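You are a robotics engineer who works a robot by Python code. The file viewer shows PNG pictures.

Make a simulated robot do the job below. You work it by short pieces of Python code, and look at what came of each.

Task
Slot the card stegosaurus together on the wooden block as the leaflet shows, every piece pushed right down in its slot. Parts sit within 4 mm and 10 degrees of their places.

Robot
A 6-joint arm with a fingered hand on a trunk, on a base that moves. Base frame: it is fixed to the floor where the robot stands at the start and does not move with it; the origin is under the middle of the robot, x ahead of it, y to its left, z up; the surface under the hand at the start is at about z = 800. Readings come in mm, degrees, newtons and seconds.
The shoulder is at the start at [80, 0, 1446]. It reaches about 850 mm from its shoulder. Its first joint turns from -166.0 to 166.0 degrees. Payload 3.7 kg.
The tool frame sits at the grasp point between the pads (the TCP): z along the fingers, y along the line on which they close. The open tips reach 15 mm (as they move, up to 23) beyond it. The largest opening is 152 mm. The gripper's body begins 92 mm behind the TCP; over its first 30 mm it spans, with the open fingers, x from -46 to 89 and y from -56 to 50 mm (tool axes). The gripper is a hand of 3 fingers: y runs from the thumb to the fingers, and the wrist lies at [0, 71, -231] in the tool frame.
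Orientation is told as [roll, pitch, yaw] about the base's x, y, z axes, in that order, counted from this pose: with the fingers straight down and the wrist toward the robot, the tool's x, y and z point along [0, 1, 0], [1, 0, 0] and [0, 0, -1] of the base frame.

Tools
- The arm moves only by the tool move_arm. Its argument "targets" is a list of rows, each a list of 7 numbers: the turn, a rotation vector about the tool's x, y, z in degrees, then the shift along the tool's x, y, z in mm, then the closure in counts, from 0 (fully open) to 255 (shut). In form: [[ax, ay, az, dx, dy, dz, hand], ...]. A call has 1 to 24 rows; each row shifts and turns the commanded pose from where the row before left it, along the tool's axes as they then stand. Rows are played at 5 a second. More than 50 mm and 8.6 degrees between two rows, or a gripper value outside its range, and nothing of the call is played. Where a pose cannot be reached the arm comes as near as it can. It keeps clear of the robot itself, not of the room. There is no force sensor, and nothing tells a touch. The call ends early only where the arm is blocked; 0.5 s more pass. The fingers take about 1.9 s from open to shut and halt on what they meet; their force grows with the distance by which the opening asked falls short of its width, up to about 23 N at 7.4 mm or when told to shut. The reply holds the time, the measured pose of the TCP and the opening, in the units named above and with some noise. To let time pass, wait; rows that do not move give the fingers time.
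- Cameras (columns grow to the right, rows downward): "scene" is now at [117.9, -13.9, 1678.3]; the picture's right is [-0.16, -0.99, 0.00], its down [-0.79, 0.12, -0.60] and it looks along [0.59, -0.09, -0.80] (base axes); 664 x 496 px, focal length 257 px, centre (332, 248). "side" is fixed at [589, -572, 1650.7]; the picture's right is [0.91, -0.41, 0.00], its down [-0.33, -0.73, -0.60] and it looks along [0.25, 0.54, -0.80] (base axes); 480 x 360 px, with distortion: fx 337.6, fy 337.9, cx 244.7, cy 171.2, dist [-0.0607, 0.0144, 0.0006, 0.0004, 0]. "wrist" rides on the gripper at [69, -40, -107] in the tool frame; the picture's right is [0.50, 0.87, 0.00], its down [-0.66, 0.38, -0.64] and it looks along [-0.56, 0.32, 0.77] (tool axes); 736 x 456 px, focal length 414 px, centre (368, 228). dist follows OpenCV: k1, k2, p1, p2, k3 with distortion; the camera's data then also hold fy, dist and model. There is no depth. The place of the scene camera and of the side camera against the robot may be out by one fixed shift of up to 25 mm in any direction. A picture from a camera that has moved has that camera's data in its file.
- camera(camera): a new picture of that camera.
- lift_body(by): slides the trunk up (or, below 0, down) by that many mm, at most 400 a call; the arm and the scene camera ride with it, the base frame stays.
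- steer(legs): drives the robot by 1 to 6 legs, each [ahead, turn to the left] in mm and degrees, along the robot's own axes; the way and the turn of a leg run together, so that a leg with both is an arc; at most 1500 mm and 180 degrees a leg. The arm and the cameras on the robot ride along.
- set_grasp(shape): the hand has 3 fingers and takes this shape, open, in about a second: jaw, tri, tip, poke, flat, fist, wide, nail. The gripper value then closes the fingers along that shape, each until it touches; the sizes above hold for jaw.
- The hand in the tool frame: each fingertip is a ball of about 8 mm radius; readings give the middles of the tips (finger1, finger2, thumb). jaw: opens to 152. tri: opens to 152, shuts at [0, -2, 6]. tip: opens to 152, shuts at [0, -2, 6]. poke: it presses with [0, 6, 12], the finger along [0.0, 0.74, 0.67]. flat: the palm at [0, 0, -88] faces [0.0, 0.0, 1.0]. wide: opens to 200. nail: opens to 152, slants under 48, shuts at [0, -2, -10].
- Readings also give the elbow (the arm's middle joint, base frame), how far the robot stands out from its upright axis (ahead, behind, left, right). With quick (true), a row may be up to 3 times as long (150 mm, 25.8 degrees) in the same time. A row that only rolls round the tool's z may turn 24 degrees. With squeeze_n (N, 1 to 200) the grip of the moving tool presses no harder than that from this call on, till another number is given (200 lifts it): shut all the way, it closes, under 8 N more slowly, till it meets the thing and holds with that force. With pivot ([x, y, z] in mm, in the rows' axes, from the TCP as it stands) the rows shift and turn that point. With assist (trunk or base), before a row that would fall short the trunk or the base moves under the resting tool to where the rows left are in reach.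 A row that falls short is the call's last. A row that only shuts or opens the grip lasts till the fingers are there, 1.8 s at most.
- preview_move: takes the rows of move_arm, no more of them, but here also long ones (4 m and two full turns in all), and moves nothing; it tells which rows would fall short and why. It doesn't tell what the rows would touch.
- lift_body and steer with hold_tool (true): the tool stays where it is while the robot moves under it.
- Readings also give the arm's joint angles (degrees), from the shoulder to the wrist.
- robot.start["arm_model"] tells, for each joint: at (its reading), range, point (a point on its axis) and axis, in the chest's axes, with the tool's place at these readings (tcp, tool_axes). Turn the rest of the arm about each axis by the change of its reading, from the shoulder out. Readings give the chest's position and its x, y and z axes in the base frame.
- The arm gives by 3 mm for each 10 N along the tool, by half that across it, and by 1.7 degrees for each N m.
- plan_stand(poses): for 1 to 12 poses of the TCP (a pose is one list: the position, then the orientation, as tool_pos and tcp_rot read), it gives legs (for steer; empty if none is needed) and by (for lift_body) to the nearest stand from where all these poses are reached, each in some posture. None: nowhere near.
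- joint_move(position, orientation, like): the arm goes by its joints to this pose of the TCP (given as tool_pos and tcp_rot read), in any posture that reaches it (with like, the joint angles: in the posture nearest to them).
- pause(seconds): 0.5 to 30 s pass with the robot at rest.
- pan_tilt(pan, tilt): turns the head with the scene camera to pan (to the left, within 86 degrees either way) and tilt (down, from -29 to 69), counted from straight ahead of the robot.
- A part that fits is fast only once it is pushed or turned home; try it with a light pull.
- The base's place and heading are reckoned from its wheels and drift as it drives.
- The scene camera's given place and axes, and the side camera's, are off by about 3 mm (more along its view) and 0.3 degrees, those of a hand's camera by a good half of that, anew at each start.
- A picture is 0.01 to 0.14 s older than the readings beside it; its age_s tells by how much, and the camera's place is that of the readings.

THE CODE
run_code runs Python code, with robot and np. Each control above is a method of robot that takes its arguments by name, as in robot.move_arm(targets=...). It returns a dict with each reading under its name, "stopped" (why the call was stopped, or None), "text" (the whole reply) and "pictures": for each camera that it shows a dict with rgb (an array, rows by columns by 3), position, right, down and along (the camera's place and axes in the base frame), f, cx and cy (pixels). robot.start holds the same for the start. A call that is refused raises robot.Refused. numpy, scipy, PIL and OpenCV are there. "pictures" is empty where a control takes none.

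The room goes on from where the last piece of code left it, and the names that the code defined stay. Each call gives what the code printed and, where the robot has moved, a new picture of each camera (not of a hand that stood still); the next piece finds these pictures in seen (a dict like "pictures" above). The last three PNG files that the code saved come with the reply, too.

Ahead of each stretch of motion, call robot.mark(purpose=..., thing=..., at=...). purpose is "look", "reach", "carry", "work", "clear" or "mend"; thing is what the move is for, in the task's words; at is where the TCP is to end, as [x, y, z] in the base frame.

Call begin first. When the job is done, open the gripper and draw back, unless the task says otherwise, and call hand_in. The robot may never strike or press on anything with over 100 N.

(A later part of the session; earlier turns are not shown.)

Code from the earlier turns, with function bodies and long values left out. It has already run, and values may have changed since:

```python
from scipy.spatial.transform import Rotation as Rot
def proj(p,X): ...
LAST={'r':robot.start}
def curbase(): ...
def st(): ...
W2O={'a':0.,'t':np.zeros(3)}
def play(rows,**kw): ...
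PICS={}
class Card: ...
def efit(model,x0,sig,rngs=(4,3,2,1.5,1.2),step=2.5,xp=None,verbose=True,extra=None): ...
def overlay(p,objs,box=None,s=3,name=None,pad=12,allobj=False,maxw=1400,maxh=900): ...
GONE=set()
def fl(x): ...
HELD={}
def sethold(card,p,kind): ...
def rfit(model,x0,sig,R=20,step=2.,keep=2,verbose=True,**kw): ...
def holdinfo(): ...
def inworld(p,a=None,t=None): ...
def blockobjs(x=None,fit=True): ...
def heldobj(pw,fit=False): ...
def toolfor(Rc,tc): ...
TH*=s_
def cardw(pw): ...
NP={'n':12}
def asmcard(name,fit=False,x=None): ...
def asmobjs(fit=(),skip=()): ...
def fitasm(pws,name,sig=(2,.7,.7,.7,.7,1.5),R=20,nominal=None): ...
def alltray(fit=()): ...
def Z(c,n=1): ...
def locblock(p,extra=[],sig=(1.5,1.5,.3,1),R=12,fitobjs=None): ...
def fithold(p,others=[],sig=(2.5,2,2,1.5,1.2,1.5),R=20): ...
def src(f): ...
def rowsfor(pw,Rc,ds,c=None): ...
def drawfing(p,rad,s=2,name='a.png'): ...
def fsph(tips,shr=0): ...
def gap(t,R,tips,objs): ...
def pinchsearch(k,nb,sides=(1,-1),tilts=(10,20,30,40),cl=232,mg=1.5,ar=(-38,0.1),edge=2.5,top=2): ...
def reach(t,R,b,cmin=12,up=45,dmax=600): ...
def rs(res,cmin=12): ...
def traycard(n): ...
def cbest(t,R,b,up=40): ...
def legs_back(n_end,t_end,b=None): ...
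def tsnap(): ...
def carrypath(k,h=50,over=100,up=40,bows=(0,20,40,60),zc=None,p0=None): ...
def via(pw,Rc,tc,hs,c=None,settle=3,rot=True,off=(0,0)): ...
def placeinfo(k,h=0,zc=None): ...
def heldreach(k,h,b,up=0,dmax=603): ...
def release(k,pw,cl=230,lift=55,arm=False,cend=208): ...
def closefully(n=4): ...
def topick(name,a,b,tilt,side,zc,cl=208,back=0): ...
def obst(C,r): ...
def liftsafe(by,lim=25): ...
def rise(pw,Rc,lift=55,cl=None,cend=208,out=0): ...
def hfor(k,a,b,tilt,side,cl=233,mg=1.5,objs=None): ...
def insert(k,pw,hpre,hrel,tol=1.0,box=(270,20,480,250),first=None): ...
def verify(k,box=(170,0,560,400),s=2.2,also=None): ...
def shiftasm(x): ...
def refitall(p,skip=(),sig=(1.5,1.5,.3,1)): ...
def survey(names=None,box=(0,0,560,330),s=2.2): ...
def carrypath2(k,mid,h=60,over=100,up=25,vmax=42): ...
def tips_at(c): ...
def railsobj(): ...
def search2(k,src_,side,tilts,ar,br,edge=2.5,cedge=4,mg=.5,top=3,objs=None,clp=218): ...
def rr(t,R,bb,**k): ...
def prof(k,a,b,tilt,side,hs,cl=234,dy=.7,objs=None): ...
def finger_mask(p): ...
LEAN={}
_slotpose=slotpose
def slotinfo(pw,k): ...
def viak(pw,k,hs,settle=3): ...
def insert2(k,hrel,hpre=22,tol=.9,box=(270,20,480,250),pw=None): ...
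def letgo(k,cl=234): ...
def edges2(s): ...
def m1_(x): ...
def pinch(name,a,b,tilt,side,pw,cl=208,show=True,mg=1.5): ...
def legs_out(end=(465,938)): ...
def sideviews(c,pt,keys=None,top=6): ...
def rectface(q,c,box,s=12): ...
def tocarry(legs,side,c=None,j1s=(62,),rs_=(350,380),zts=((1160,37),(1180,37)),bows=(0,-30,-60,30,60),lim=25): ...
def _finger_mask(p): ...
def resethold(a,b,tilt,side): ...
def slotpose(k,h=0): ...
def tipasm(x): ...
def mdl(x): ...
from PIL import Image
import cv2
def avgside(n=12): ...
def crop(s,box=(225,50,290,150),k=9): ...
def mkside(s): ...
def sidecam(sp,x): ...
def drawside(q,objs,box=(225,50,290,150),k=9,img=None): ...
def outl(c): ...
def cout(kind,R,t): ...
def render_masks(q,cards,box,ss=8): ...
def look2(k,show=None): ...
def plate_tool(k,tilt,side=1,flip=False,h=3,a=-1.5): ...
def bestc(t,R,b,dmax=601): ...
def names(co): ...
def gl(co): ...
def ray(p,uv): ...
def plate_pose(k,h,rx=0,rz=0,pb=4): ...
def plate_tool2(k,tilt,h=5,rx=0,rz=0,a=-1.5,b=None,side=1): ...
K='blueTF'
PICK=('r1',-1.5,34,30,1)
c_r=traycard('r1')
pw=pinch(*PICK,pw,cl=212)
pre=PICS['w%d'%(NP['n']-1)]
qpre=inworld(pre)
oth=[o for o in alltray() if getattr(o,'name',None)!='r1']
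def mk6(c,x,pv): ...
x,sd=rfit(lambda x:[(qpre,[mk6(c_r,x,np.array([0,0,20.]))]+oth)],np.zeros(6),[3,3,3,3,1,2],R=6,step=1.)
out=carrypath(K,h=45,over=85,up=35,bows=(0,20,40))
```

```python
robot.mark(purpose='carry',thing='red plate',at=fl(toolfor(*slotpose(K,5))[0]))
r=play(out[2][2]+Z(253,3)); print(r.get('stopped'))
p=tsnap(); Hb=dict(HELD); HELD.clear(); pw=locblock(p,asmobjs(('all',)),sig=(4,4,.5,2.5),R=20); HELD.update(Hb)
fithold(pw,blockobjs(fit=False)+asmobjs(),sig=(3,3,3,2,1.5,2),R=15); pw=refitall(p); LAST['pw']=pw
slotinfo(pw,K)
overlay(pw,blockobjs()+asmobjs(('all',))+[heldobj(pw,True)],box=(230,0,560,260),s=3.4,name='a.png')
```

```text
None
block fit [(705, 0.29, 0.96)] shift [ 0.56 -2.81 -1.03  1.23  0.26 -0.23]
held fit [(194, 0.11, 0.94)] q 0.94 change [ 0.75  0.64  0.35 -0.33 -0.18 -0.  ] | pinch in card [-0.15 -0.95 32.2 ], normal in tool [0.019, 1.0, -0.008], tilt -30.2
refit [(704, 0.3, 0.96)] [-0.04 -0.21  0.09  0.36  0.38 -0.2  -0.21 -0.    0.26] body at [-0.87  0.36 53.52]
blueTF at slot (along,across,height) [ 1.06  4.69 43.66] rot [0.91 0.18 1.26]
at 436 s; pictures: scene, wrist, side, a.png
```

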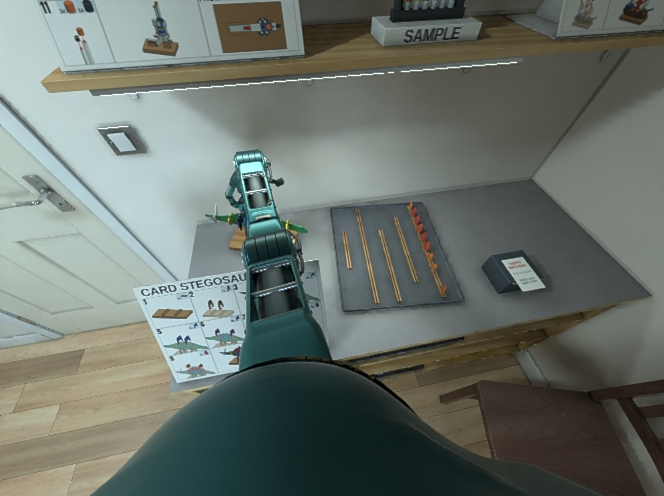

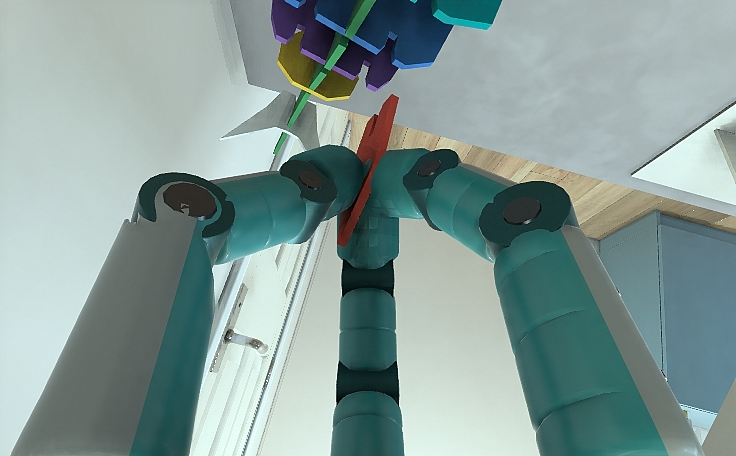

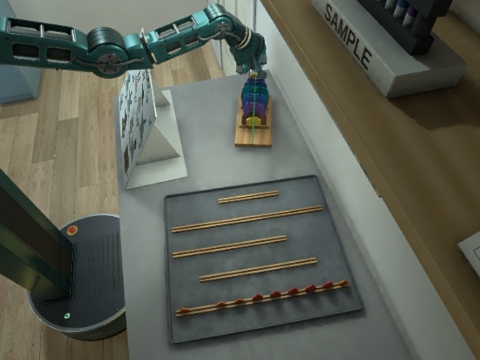

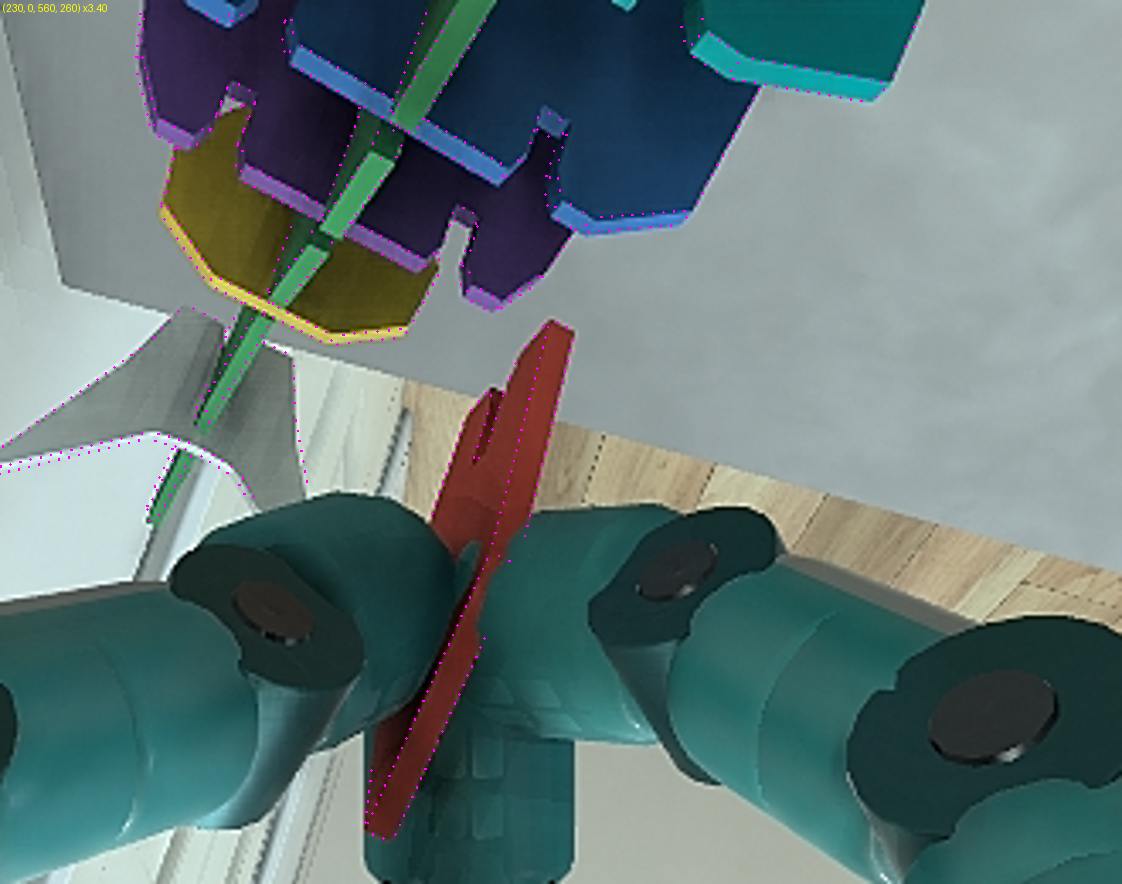

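```python
def heldfree(pw,sig=(3,3,3,3,2,3),pv=(0,0,20.),apply=False):
    c=cardw(pw); oth=blockobjs(fit=False)+asmobjs(); pv=np.array(pv)
    x,sd=rfit(lambda x:[(pw,[mk6(c,x,pv)]+oth)],np.zeros(6),list(sig),R=6,step=1.,verbose=False)
    print('free held fit',efit.info,x,'sd',sd)
    if apply: sethold(mk6(c,x,pv),pw,HELD['kind']); print(holdinfo())
    return x
heldfree(pw)
for k in ('blueT','purT'): fitasm([pw],k,sig=(1,1,3,.5,.3,.5),R=6)
slotinfo(pw,K)
c=cardw(pw)
im=cv2.resize(pw['rgb'][0:260,320:430],None,fx=4.5,fy=4.5,interpolation=cv2.INTER_CUBIC); im=np.clip(im*1.6,0,255).astype(np.uint8); im0=im.copy()
for sgn in(-1,1):
    uv=proj(pw,cout('red',c.R,c.t+c.R[:,1]*1.4*sgn)); cv2.polylines(im,[((uv-[320,0]+.5)*4.5).astype(np.int32)],True,(0,255,255) if sgn<0 else (255,255,255),1)
    rb=asmcard('blueT'); uv=proj(pw,cout('blue',rb.R,rb.t+rb.R[:,1]*1.4*sgn)); cv2.polylines(im,[((uv-[320,0]+.5)*4.5).astype(np.int32)],True,(0,255,255) if sgn<0 else (255,255,255),1)
Image.fromarray(np.hstack([im0,im])).save('a.png')
```

```text
free held fit [(395, 0.11, 0.93)] [ 0.01 -0.05 -0.01 -0.01 -0.   -0.  ] sd [0.1  0.36 0.1  0.31 0.09 0.2 ]
coarse [0.96] fit [(171, 0.17, 0.96)]
blueT change [-0.11 -0.5  -0.67  0.15  0.11 -0.1 ] sd [0.3  0.15 0.17 0.17 0.27 0.24] -> at [28.7  -0.48 68.91] rot [-0.26 -0.62 -1.78] off [-0.9  -0.68  0.71]
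coarse [0.98] fit [(189, 0.21, 0.97)]
purT change [-0.44 -0.21 -0.53  0.05  0.08 -0.51] sd [0.33 0.3  0.36 0.23 0.25 0.21] -> at [59.02  0.   67.28] rot [-0.24 -0.35 -0.35] off [-0.38 -0.2   0.88]
blueTF at slot (along,across,height) [ 0.54  4.1  43.94] rot [1.41 0.07 1.93]
at 436 s; pictures: a.png
```

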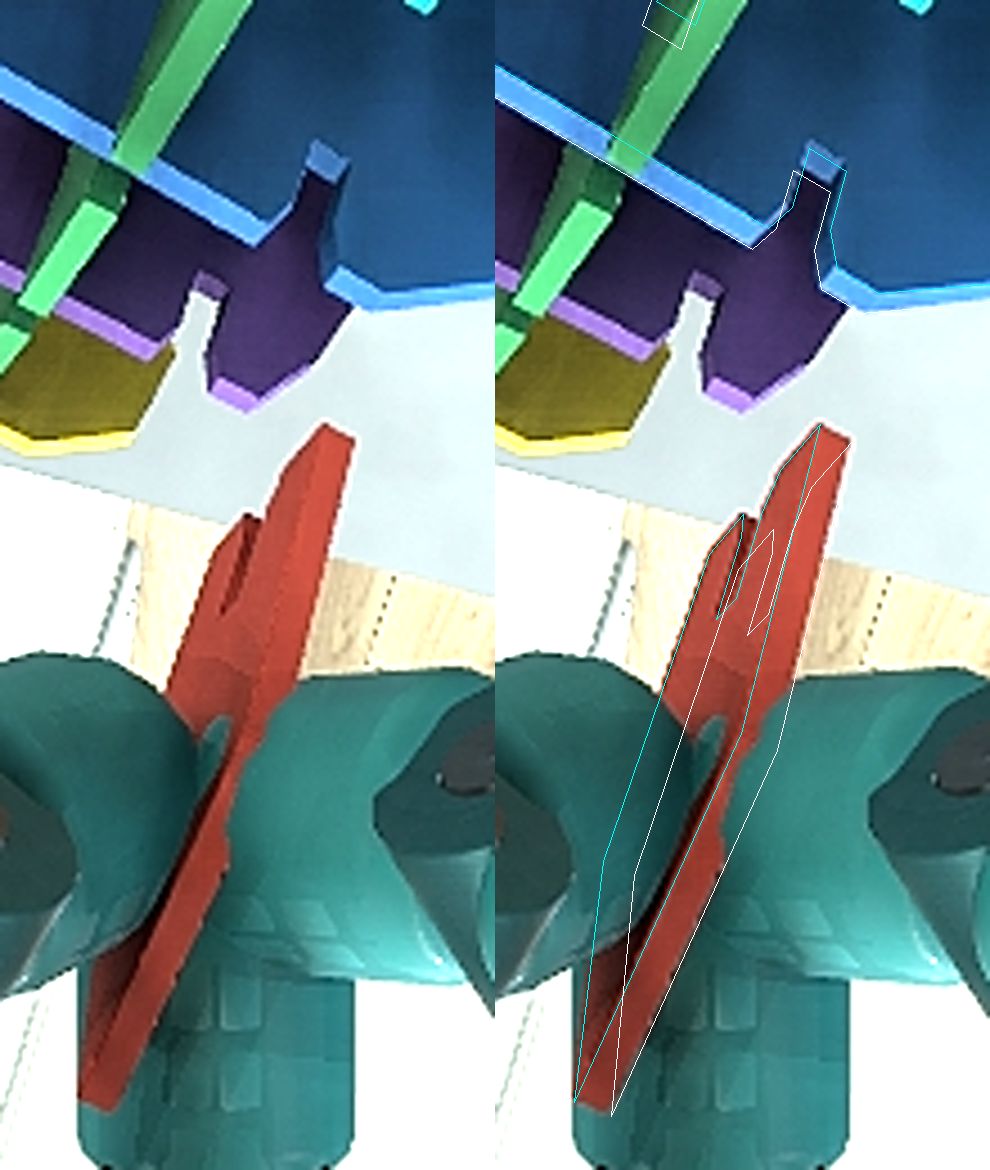

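```python
def platelook(k,show=(280,0,470,260),held=True):
    p=tsnap(); pw=refitall(p); fitasm([pw],k[:-1],sig=(.7,.7,2,.4,.3,.4),R=6)
    if held: fithold(pw,blockobjs(fit=False)+asmobjs(),sig=(1,1,1,.3,.3,.3),R=8)
    LAST['pw']=pw; m,r=slotinfo(pw,k)
    if show: overlay(pw,blockobjs()+asmobjs(('all',))+[heldobj(pw,True)],box=show,s=3.4,name='a.png')
    return pw,m,r
viak(pw,K,[34,25])
pw,m,r=platelook(K)
```

```text
refit [(841, 0.27, 0.95)] [-1.09  0.01  0.11  0.18  0.35 -0.17 -0.48  0.04 -0.06] body at [-1.35  0.38 53.52]
coarse [0.94] fit [(247, 0.22, 0.95)]
blueT change [-0.06 -0.02 -0.15 -0.09  0.15 -0.19] sd [0.25 0.15 0.19 0.15 0.26 0.15] -> at [28.38 -0.36 68.73] rot [-0.32 -0.69 -1.93] off [-1.22 -0.56  0.53]
held fit [(194, 0.12, 0.95)] q 0.95 change [-0.04  0.14 -0.15  0.01 -0.02 -0.02] | pinch in card [-0.17 -0.93 32.21], normal in tool [0.017, 1.0, -0.006], tilt -30.3
blueTF at slot (along,across,height) [ 0.91 -0.48 25.94] rot [-0.33 -0.08  0.03]
at 437 s; pictures: scene, wrist, side, a.png
```

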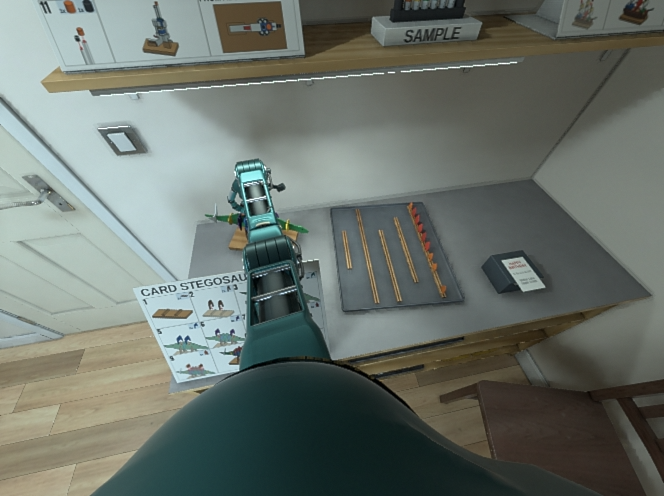

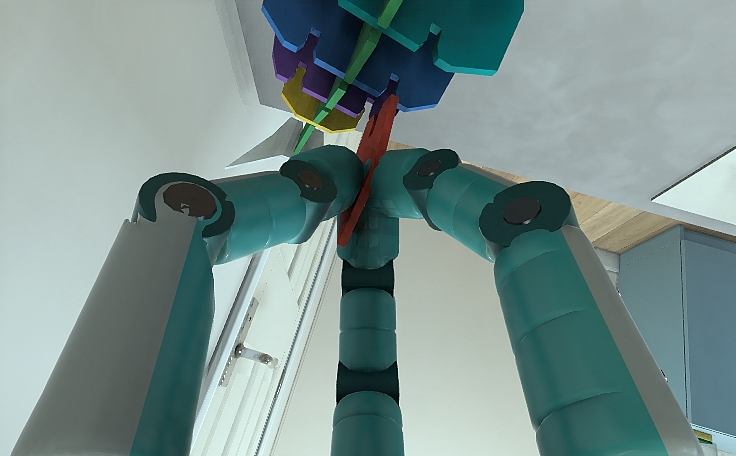

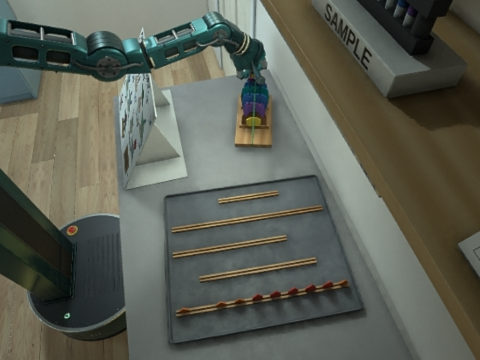

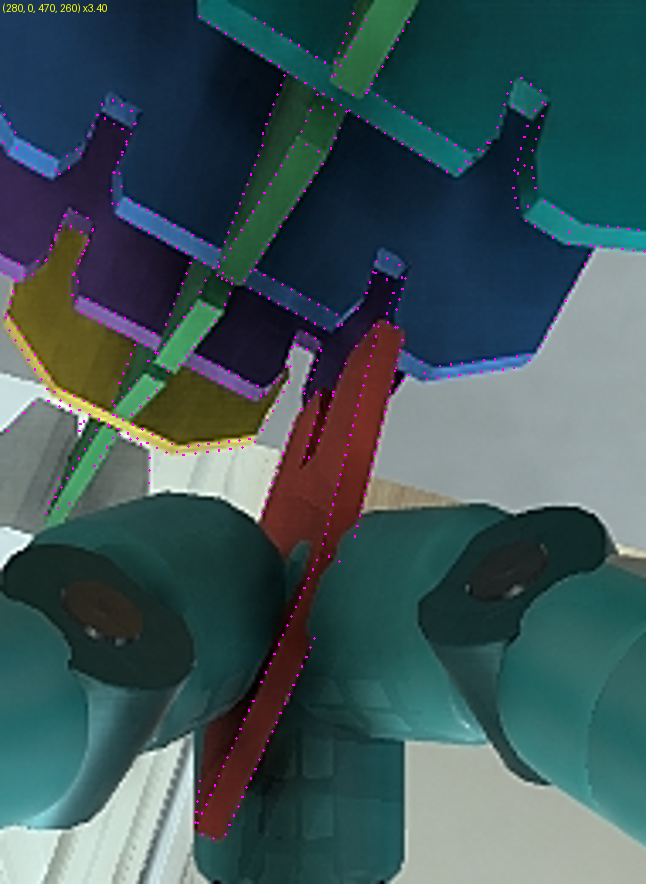

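```python
def pdown(k,pw,m,hto,g=.8,step=4.,settle=3):
    Rc,tc=_slotpose(k); dz=m[2]-hto; n=max(1,int(np.ceil((dz-1)/step)))
    return play(rowsfor(pw,Rc,[(-m[0]*g,-m[1]*g,-1)]+[(0,0,-(dz-1)/n)]*n,c=253)+Z(253,settle))
pdown(K,pw,m,13.5)
pw,m,r=platelook(K)
```

```text
refit [(836, 0.22, 0.88)] [ 1.25 -0.13  0.08  0.16  0.28 -0.15  0.44 -0.05  0.02] body at [-0.9   0.34 53.52]
coarse [0.93] fit [(259, 0.23, 0.95)]
blueT change [-0.24  0.14  0.14 -0.3   0.39 -0.46] sd [0.26 0.15 0.21 0.14 0.26 0.12] -> at [29.21 -0.12 68.26] rot [-0.56 -0.52 -1.79] off [-0.39 -0.32  0.06]
held fit [(191, 0.14, 0.96)] q 0.96 change [ 0.07 -0.04 -0.12  0.02 -0.02  0.04] | pinch in card [-0.19 -0.91 32.18], normal in tool [0.015, 1.0, -0.006], tilt -30.3
blueTF at slot (along,across,height) [-0.68  0.5  13.82] rot [-0.48 -0.26 -0.33]
at 438 s; pictures: scene, wrist, side, a.png
```

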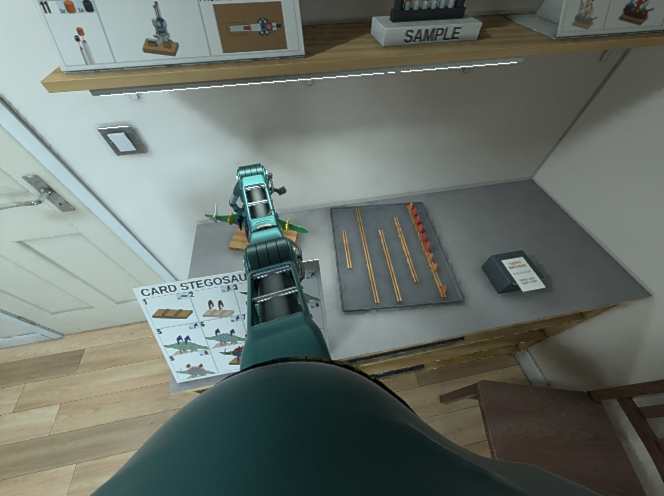

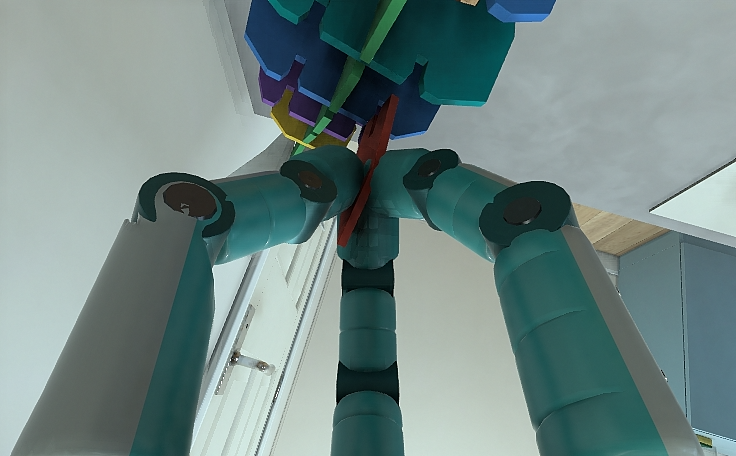

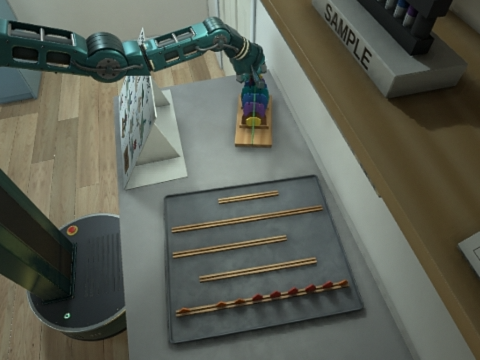

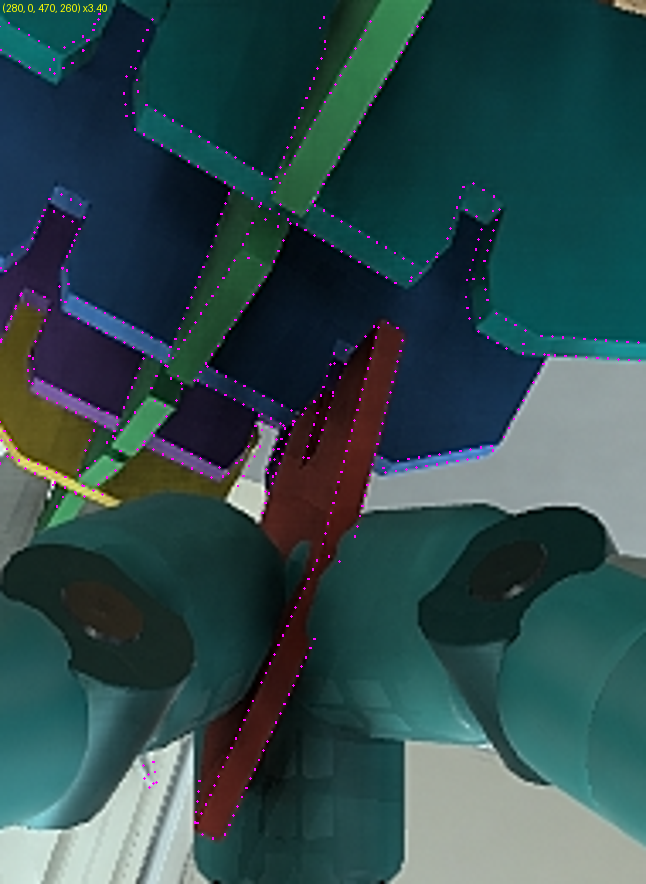

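```python
pdown(K,pw,m,7.5,g=.6,step=3)
pw,m,r=platelook(K)
print({a:v for a,v in gap(*pw['tool'],tips_at(230),asmobjs()).items() if v<10})
```

```text
refit [(827, 0.27, 0.84)] [-0.38  0.59 -0.02 -0.76  0.19 -0.13 -0.17 -0.13  0.13] body at [-1.08  0.25 53.52]
coarse [0.91] fit [(217, 0.18, 0.95)]
blueT change [-0.34  0.28  0.73 -0.26  0.21 -0.36] sd [0.29 0.13 0.2  0.1  0.26 0.09] -> at [29.25 -0.   67.89] rot [-0.9  -0.1  -1.07] off [-0.35 -0.2  -0.31]
held fit [(161, 0.15, 0.94)] q 0.94 change [-0.03 -0.16 -0.34 -0.   -0.04 -0.02] | pinch in card [-0.18 -0.87 32.19], normal in tool [0.01, 1.0, -0.003], tilt -30.1
blueTF at slot (along,across,height) [-0.61 -0.46  7.98] rot [-0.86 -0.66 -1.4 ]
{'body': 4.9, 'teal': 6.1, 'blueT': 7.6}
at 439 s; pictures: scene, wrist, side, a.png
```

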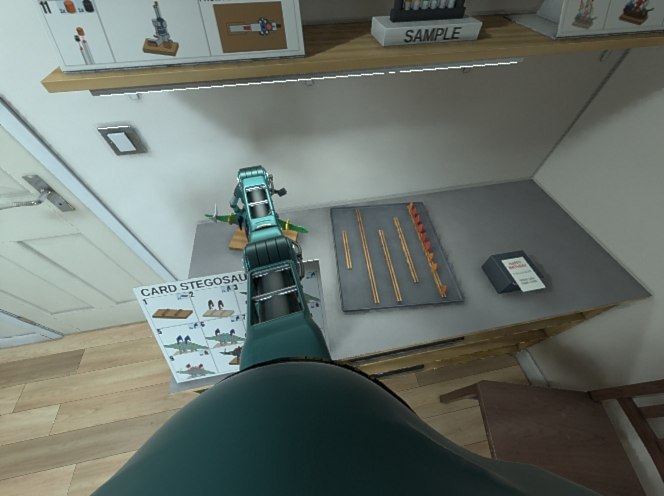

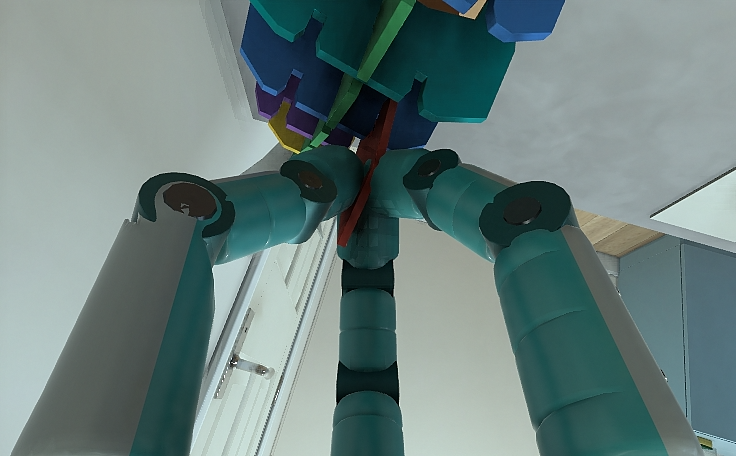

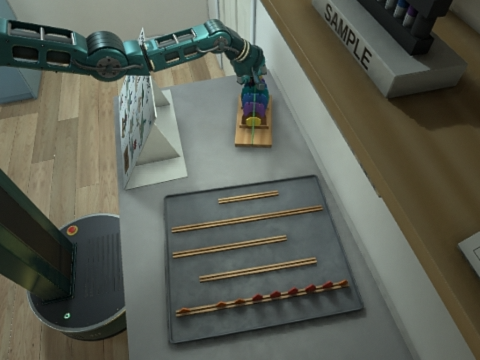

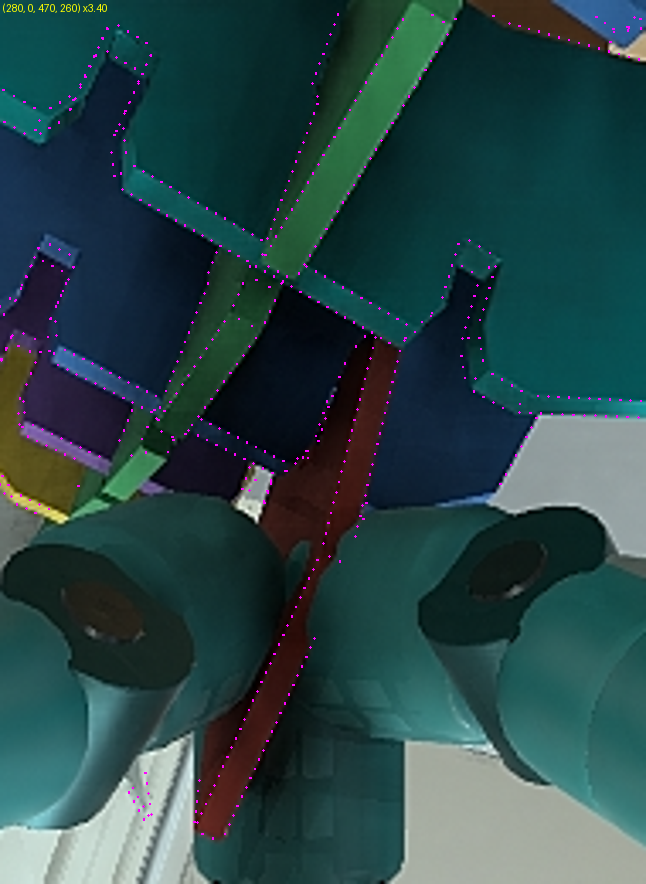

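```python
Rc,tc=_slotpose(K)
play(rowsfor(pw,Rc,[(.3,.2,-2.5)],c=253)+Z(253,2))
pw,m,r=platelook(K,show=None); assert m[2]<6.8 and abs(m[:2]).max()<1.5
HL=dict(HELD)
letgo(K,cl=231)
pw=verify(K,box=(250,0,500,280),s=3.2)
```

```text
refit [(806, 0.24, 0.82)] [-0.49  0.53  0.01  0.15  0.13 -0.06 -0.19 -0.01  0.1 ] body at [-1.26  0.26 53.52]
coarse [0.89] fit [(212, 0.19, 0.95)]
blueT change [ 0.09  0.08  0.15 -0.04  0.1   0.01] sd [0.29 0.12 0.2  0.1  0.25 0.1 ] -> at [29.16  0.03 67.89] rot [-0.8   0.07 -0.92] off [-0.44 -0.17 -0.31]
held fit [(150, 0.14, 0.94)] q 0.94 change [ 0.04 -0.03  0.18  0.    0.03  0.  ] | pinch in card [-0.19 -0.9  32.19], normal in tool [0.013, 1.0, -0.005], tilt -30.1
blueTF at slot (along,across,height) [-0.37 -0.58  5.87] rot [-1.   -0.57 -1.36]
open [[12.8, 7.4, 6.2], [-13.7, 6.9, 6.2], [0.1, -15.0, 6.1]]
block fit [(758, 0.29, 0.79)] shift [ 0.17  0.1   0.06 -0.1   0.07  0.02]
refit [(755, 0.27, 0.79)] [ 0.03 -0.37  0.02  0.15  0.07 -0.05  0.09 -0.01 -0.24] body at [-1.17  0.19 53.52]
coarse [0.87, 0.81] fit [(133, 0.15, 0.99)]
blueTF change [-1.46  0.19 -0.65  0.   -0.48 -1.27] sd [0.31 1.06 0.28 0.45 0.16 0.39] -> at [ 30.04  15.64 106.38] rot [-1.63  1.   -1.56] off [ 0.44 -0.56 -1.62]
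at 442 s; pictures: scene, wrist, side, a.png
```

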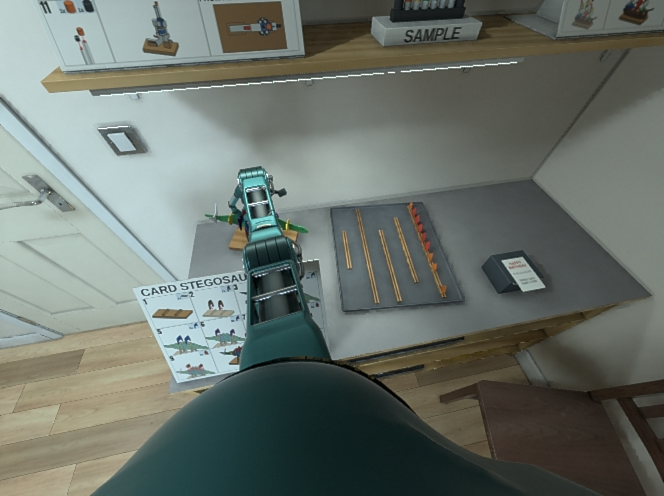

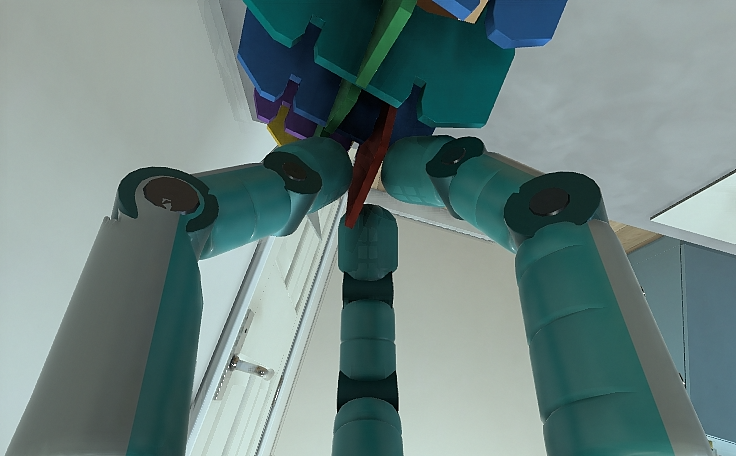

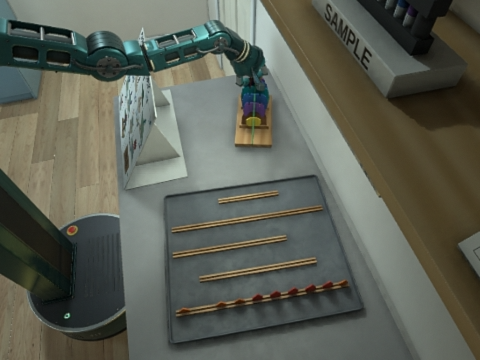

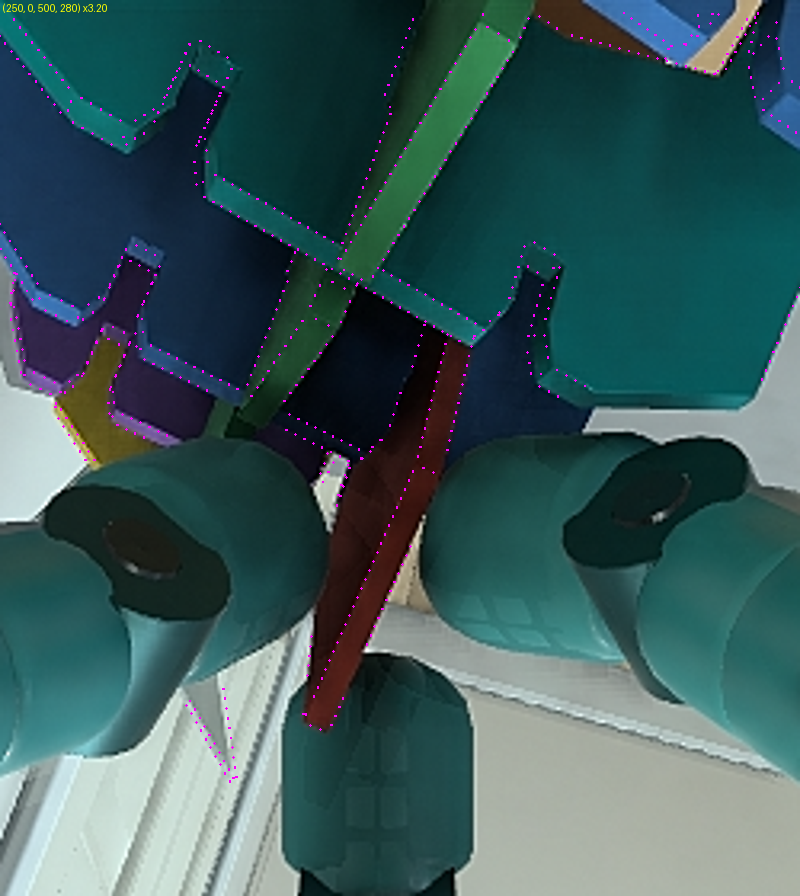

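```python
Rc,tc=_slotpose(K); t0,R0=pw['tool']
for u in (0,5,10,20,30): print(u,{a:v for a,v in gap(t0+Rc@[0,0,u],R0,LAST['r']['fingertips'],asmobjs()).items() if v<8})
rise(pw,Rc,50,cl=228,cend=212)
p=tsnap(); pw=refitall(p); fitasm([pw],K,sig=(2,2,2,.5,.5,1),R=8)
overlay(pw,blockobjs()+asmobjs(('all',)),box=(200,0,520,220),s=3.2,name='b.png')
K='blueTW'; PICK=('r2',-2.3,38,30,1)
pw=topick(*PICK,zc=1255,cl=212)
overlay(pw,alltray(('all','rails')),box=(200,0,560,260),s=3,name='a.png'); st()
```

```text
0 {'body': 2.9, 'teal': 4.8, 'blueT': 5.5, 'blueTF': 0.4}
5 {'body': 7.5, 'blueTF': 0.6}
10 {'blueTF': 1.5}
20 {'blueTF': 3.9}
30 {}
refit [(671, 0.3, 0.96)] [ 0.39  0.39 -0.54 -1.94  0.07 -0.04  0.53 -0.01  0.03] body at [-0.65  0.19 53.52]
coarse [0.98] fit [(140, 0.16, 1.0)]
blueTF change [ 0.66 -1.04  1.12 -0.35  0.24  0.75] sd [0.22 0.72 0.18 0.39 0.13 0.54] -> at [ 30.25  15.88 107.14] rot [-0.94 -0.03 -0.43] off [ 0.65 -0.32 -0.86]
reach at pinch 583
approach {'leaf': 44, 'wall': 94, 'shelf': 106, 'handle': 414, 'table': 221, 'model': 35} bow 0 end [  41.   49.    0.   57.  -19.  -61. -113.] {'leaf': 139, 'wall': 282, 'shelf': 291, 'handle': 889, 'table': 126}
coarse [0.82, 0.8] fit [(1139, 0.18, 0.97)]
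tray shift [11.   -2.6   1.21  0.12] sd [0.1  0.02 0.01 0.03] base [154.46 206.53  -2.15] dz 0.0
hover err [-10.16   1.45  -0.41]
{'t': 448.3, 'tool_pos': [672.2, -300.0, 895.6], 'tcp_rot': [-29.9, 0.1, 75.2], 'width': 25.0, 'fingertips': [[17.6, 10.7, 5.9], [-18.6, 9.9, 5.5], [0.6, -20.4, 6.4]], 'joint angles': [41.5, 49.5, 0.0, 55.8, -19.6, -60.6, -112.7], 'robot x, y, heading': [159.4, 234.4, -9.9], 'chest position': [160.2, 235.8, 1255.4]}
at 448 s; pictures: scene, wrist, side, b.png, a.png
```

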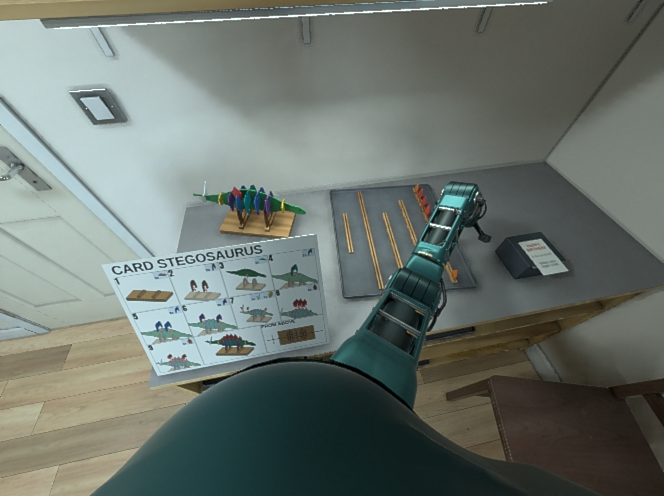

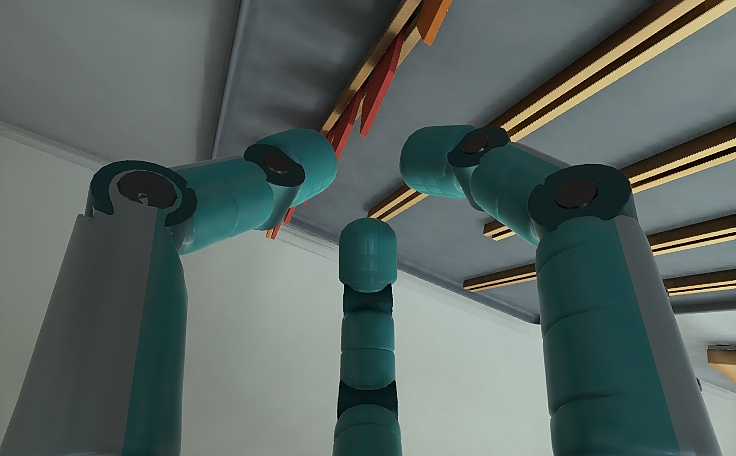

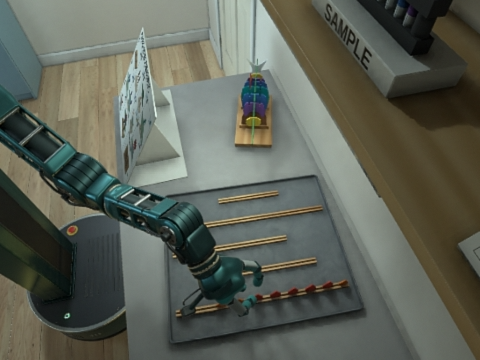

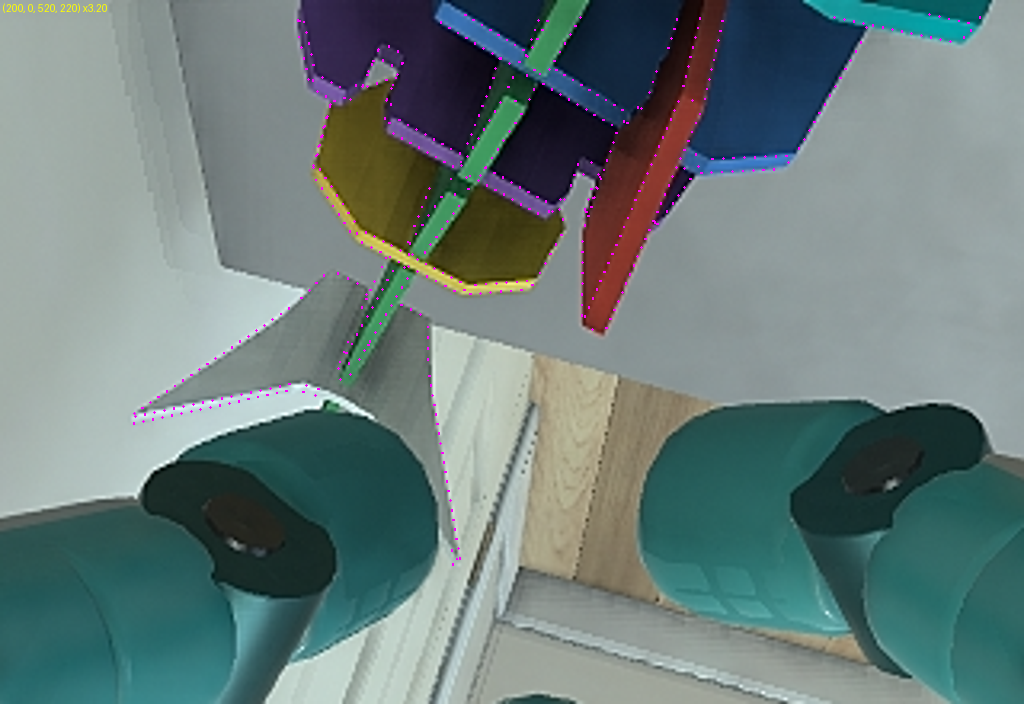

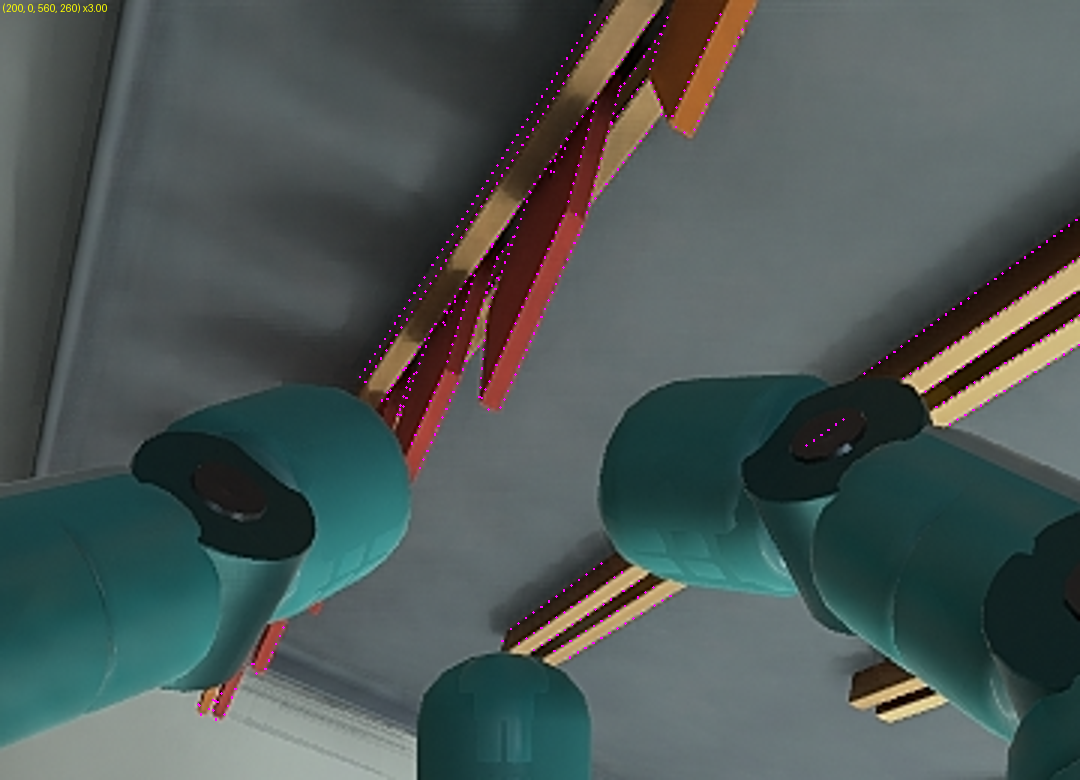

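```python
WB=PICS['w%d'%(NP['n']-1)]['w2o']; print(WB,W2O)
pw=pinch(*PICK,pw,cl=212)
WT=(W2O['a'],W2O['t'].copy())
def usew(W): W2O['a']=W[0]; W2O['t']=W[1].copy()
```

```text
(np.float64(0.24980344182844116), array([-24.06,  69.32,  -0.11])) {'a': np.float64(1.458002476163429), 't': array([-20.69,  51.97,   0.02])}
nearest o3 8.7
coarse [0.88] fit [(1324, 0.18, 0.95)]
tray shift [ 1.3  -0.63 -0.02  0.94] sd [0.05 0.01 0.01 0.02] base [153.01 206.66  -2.13] dz 1.0
piece [ 0.96  0.23 -0.73] [(270, 0.15, 0.98)]
err [-0.44 -1.63  1.39] [ 0.27 -0.11 -0.2 ]
[[4.3, 2.6, 4.4], [-6.0, 3.3, 4.2], [-0.5, -9.7, 5.4]]
held fit [(105, 0.2, 0.92)] q 0.94 change [-0.47 -0.11  0.91  0.64  1.36  2.82] | pinch in card [-2.98 -1.3  35.14], normal in tool [0.021, 1.0, 0.004], tilt -29.8
[[4.3, 2.6, 4.4], [-6.0, 3.3, 4.2], [-0.5, -9.7, 5.4]]
at 452 s; pictures: scene, wrist, side, a.png
```

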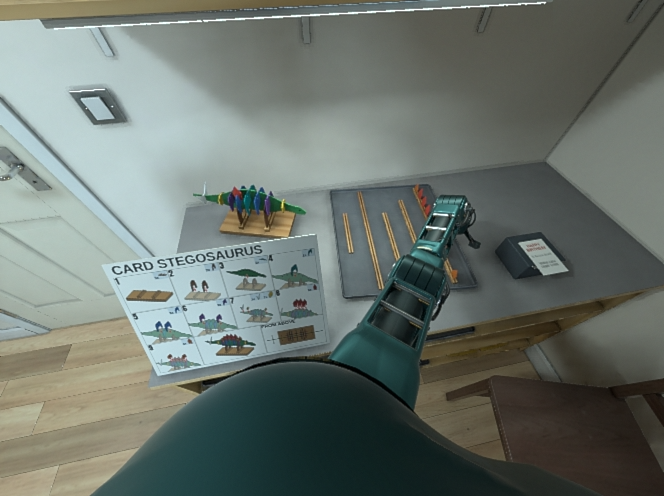

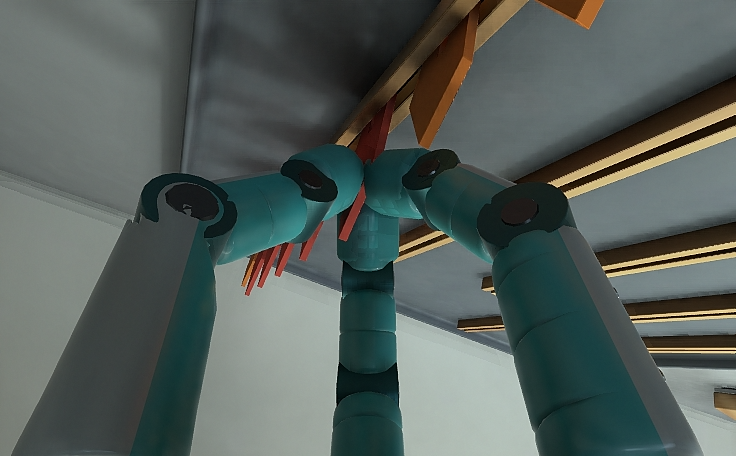

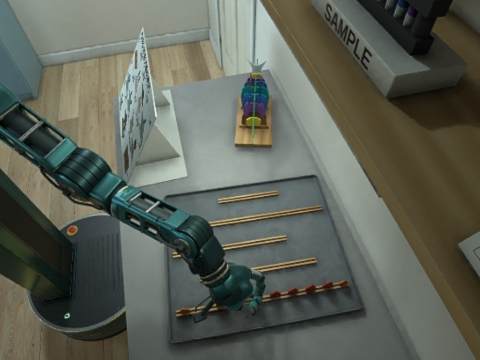

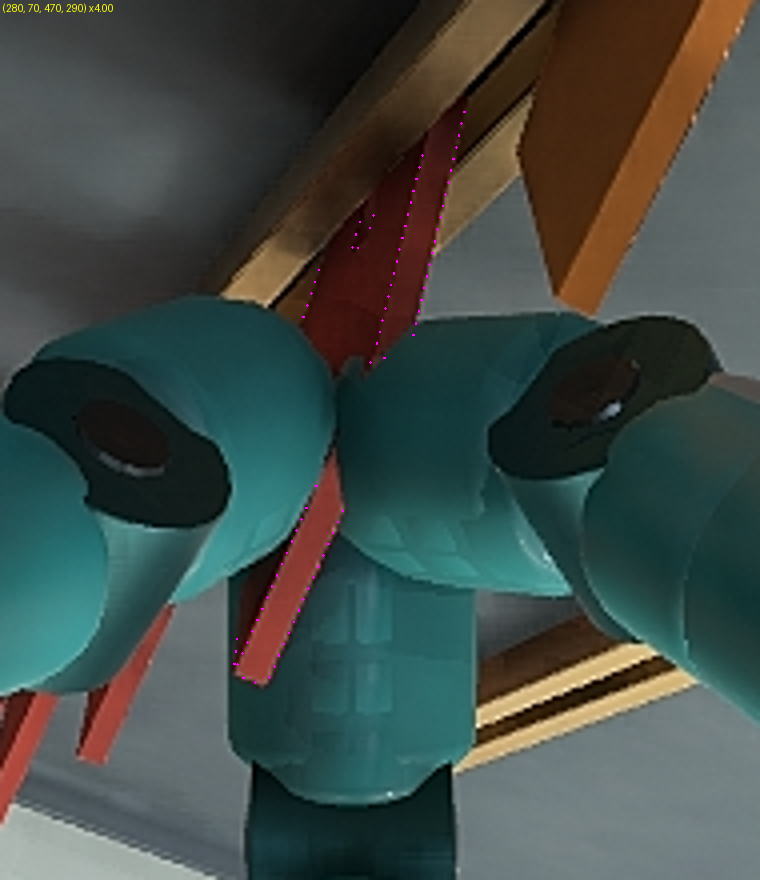

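```python
usew(WB); LEAN[K]=(-3.5,-2,6)
for zc in (1295,1305,1315):
    print(zc); 
    for h in (45,8): 
        try: placeinfo(K,h,zc)
        except Exception as e: print(e)
out=carrypath(K,h=45,over=85,up=0,bows=(20,40,60,80),zc=1310)
```

```text
1295
h 45 reach 592 [  -9.   65.    0.   39.   -1.  -54. -140.] {'leaf': 32, 'wall': 74, 'shelf': 114, 'handle': 397, 'table': 244} open {} shut {}
h 8 reach 598 [  -9.   64.    0.   33.   -1.  -47. -140.] {'leaf': 30, 'wall': 74, 'shelf': 151, 'handle': 397, 'table': 207} open {'body': -0.6, 'teal': 6.3, 'blueT': 10.3, 'blueTF': 7.8} shut {'body': 7.1, 'blueTF': 9.1}
1305
h 45 reach 593 [  -9.   64.    0.   38.   -1.  -52. -140.] {'leaf': 40, 'wall': 74, 'shelf': 114, 'handle': 397, 'table': 244} open {} shut {}
h 8 reach 600 [  -9.   64.    0.   31.   -1.  -44. -140.] {'leaf': 39, 'wall': 74, 'shelf': 151, 'handle': 397, 'table': 207} open {'body': -0.6, 'teal': 6.3, 'blueT': 10.3, 'blueTF': 7.8} shut {'body': 7.1, 'blueTF': 9.1}
1315
h 45 reach 595 [  -9.   64.    0.   37.   -1.  -50. -140.] {'leaf': 47, 'wall': 74, 'shelf': 114, 'handle': 397, 'table': 244} open {} shut {}
h 8 reach 603 [  -9.   64.    0.   28.   -1.  -42. -140.] {'leaf': 48, 'wall': 74, 'shelf': 151, 'handle': 397, 'table': 207} open {'body': -0.6, 'teal': 6.3, 'blueT': 10.3, 'blueTF': 7.8} shut {'body': 7.1, 'blueTF': 9.1}
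20 {'leaf': 38, 'wall': 69, 'shelf': 75, 'handle': 396, 'table': 140, 'model': 24, 'held': 46, 'd': 594} 20
40 {'leaf': 41, 'wall': 69, 'shelf': 75, 'handle': 396, 'table': 141, 'model': 24, 'held': 46, 'd': 594} 21
60 {'leaf': 43, 'wall': 69, 'shelf': 69, 'handle': 396, 'table': 143, 'model': 24, 'held': 47, 'd': 594} 21
80 {'leaf': 43, 'wall': 69, 'shelf': 56, 'handle': 396, 'table': 144, 'model': 24, 'held': 49, 'd': 594} 21
at 452 s; pictures: none, as the robot has not moved
```

```python
robot.mark(purpose='carry',thing='red plate',at=fl(toolfor(*slotpose(K,8))[0]))
liftsafe(1306-curbase()[1])
out=carrypath(K,h=45,over=85,up=0,bows=(50,)); assert out[0][0]>33
r=play(out[0][2]+Z(253,3)); print(r.get('stopped'))
def arrive(k):
    p=tsnap(); Hb=dict(HELD); HELD.clear(); pw=locblock(p,asmobjs(('all',)),sig=(4,4,.5,2.5),R=20); HELD.update(Hb)
    fithold(pw,blockobjs(fit=False)+asmobjs(),sig=(3,3,3,2,1.5,2),R=15); pw=refitall(p); LAST['pw']=pw
    heldfree(pw,apply=True); fitasm([pw],k[:-1],sig=(1,1,3,.5,.3,.5),R=6)
    m,r=slotinfo(pw,k)
    overlay(pw,blockobjs()+asmobjs(('all',))+[heldobj(pw,True)],box=(230,0,560,260),s=3.4,name='a.png'); return pw,m,r
pw,m,r=arrive(K); st()
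```

```text
trunk 1255 by 51 {'leaf': 145, 'wall': 265, 'shelf': 280, 'handle': 887, 'table': 83}
50 {'leaf': 39, 'wall': 69, 'shelf': 75, 'handle': 396, 'table': 137, 'model': 24, 'held': 46, 'd': 594} 21
None
block fit [(803, 0.3, 0.89)] shift [-2.14 -1.72  0.61  1.59  0.18 -0.17]
held fit [(107, 0.18, 0.76)] q 0.78 change [ 0.87  3.83  1.26 -2.47 -1.13 -1.81] | pinch in card [-0.61 -0.19 37.09], normal in tool [0.032, 0.999, -0.021], tilt -33.6
refit [(782, 0.3, 0.96)] [ 0.03 -0.08  0.01  0.07  0.26 -0.14 -0.06 -0.    0.07] body at [-0.7   0.21 53.52]
free held fit [(302, 0.15, 0.96)] [ 0.12 -0.74  0.49 -0.11 -0.04 -3.93] sd [0.12 0.4  0.14 0.79 0.2  0.61]
pinch in card [-0.23 -0.1  41.02], normal in tool [0.038, 0.999, -0.027], tilt -32.9
coarse [0.93] fit [(209, 0.19, 0.96)]
blueT change [ 0.76 -1.04 -0.94  0.83  0.41  0.14] sd [0.23 0.14 0.14 0.14 0.23 0.17] -> at [30.13 -0.82 68.03] rot [-0.05 -1.12 -1.85] off [ 0.53 -1.02 -0.17]
blueTW at slot (along,across,height) [-2.68  2.96 34.15] rot [1.92 3.83 2.24]
{'t': 458.1, 'tool_pos': [948.6, 268.7, 1010.1], 'tcp_rot': [-28.9, 2.9, 149.2], 'width': 4.4, 'fingertips': [[4.3, 2.6, 4.4], [-6.0, 3.3, 4.2], [-0.5, -9.7, 5.4]], 'joint angles': [-9.0, 63.3, 0.0, 39.8, -1.3, -52.7, -139.7], 'robot x, y, heading': [159.4, 234.4, -9.9], 'chest position': [160.8, 235.3, 1305.6]}
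at 458 s; pictures: scene, wrist, side, a.png
```

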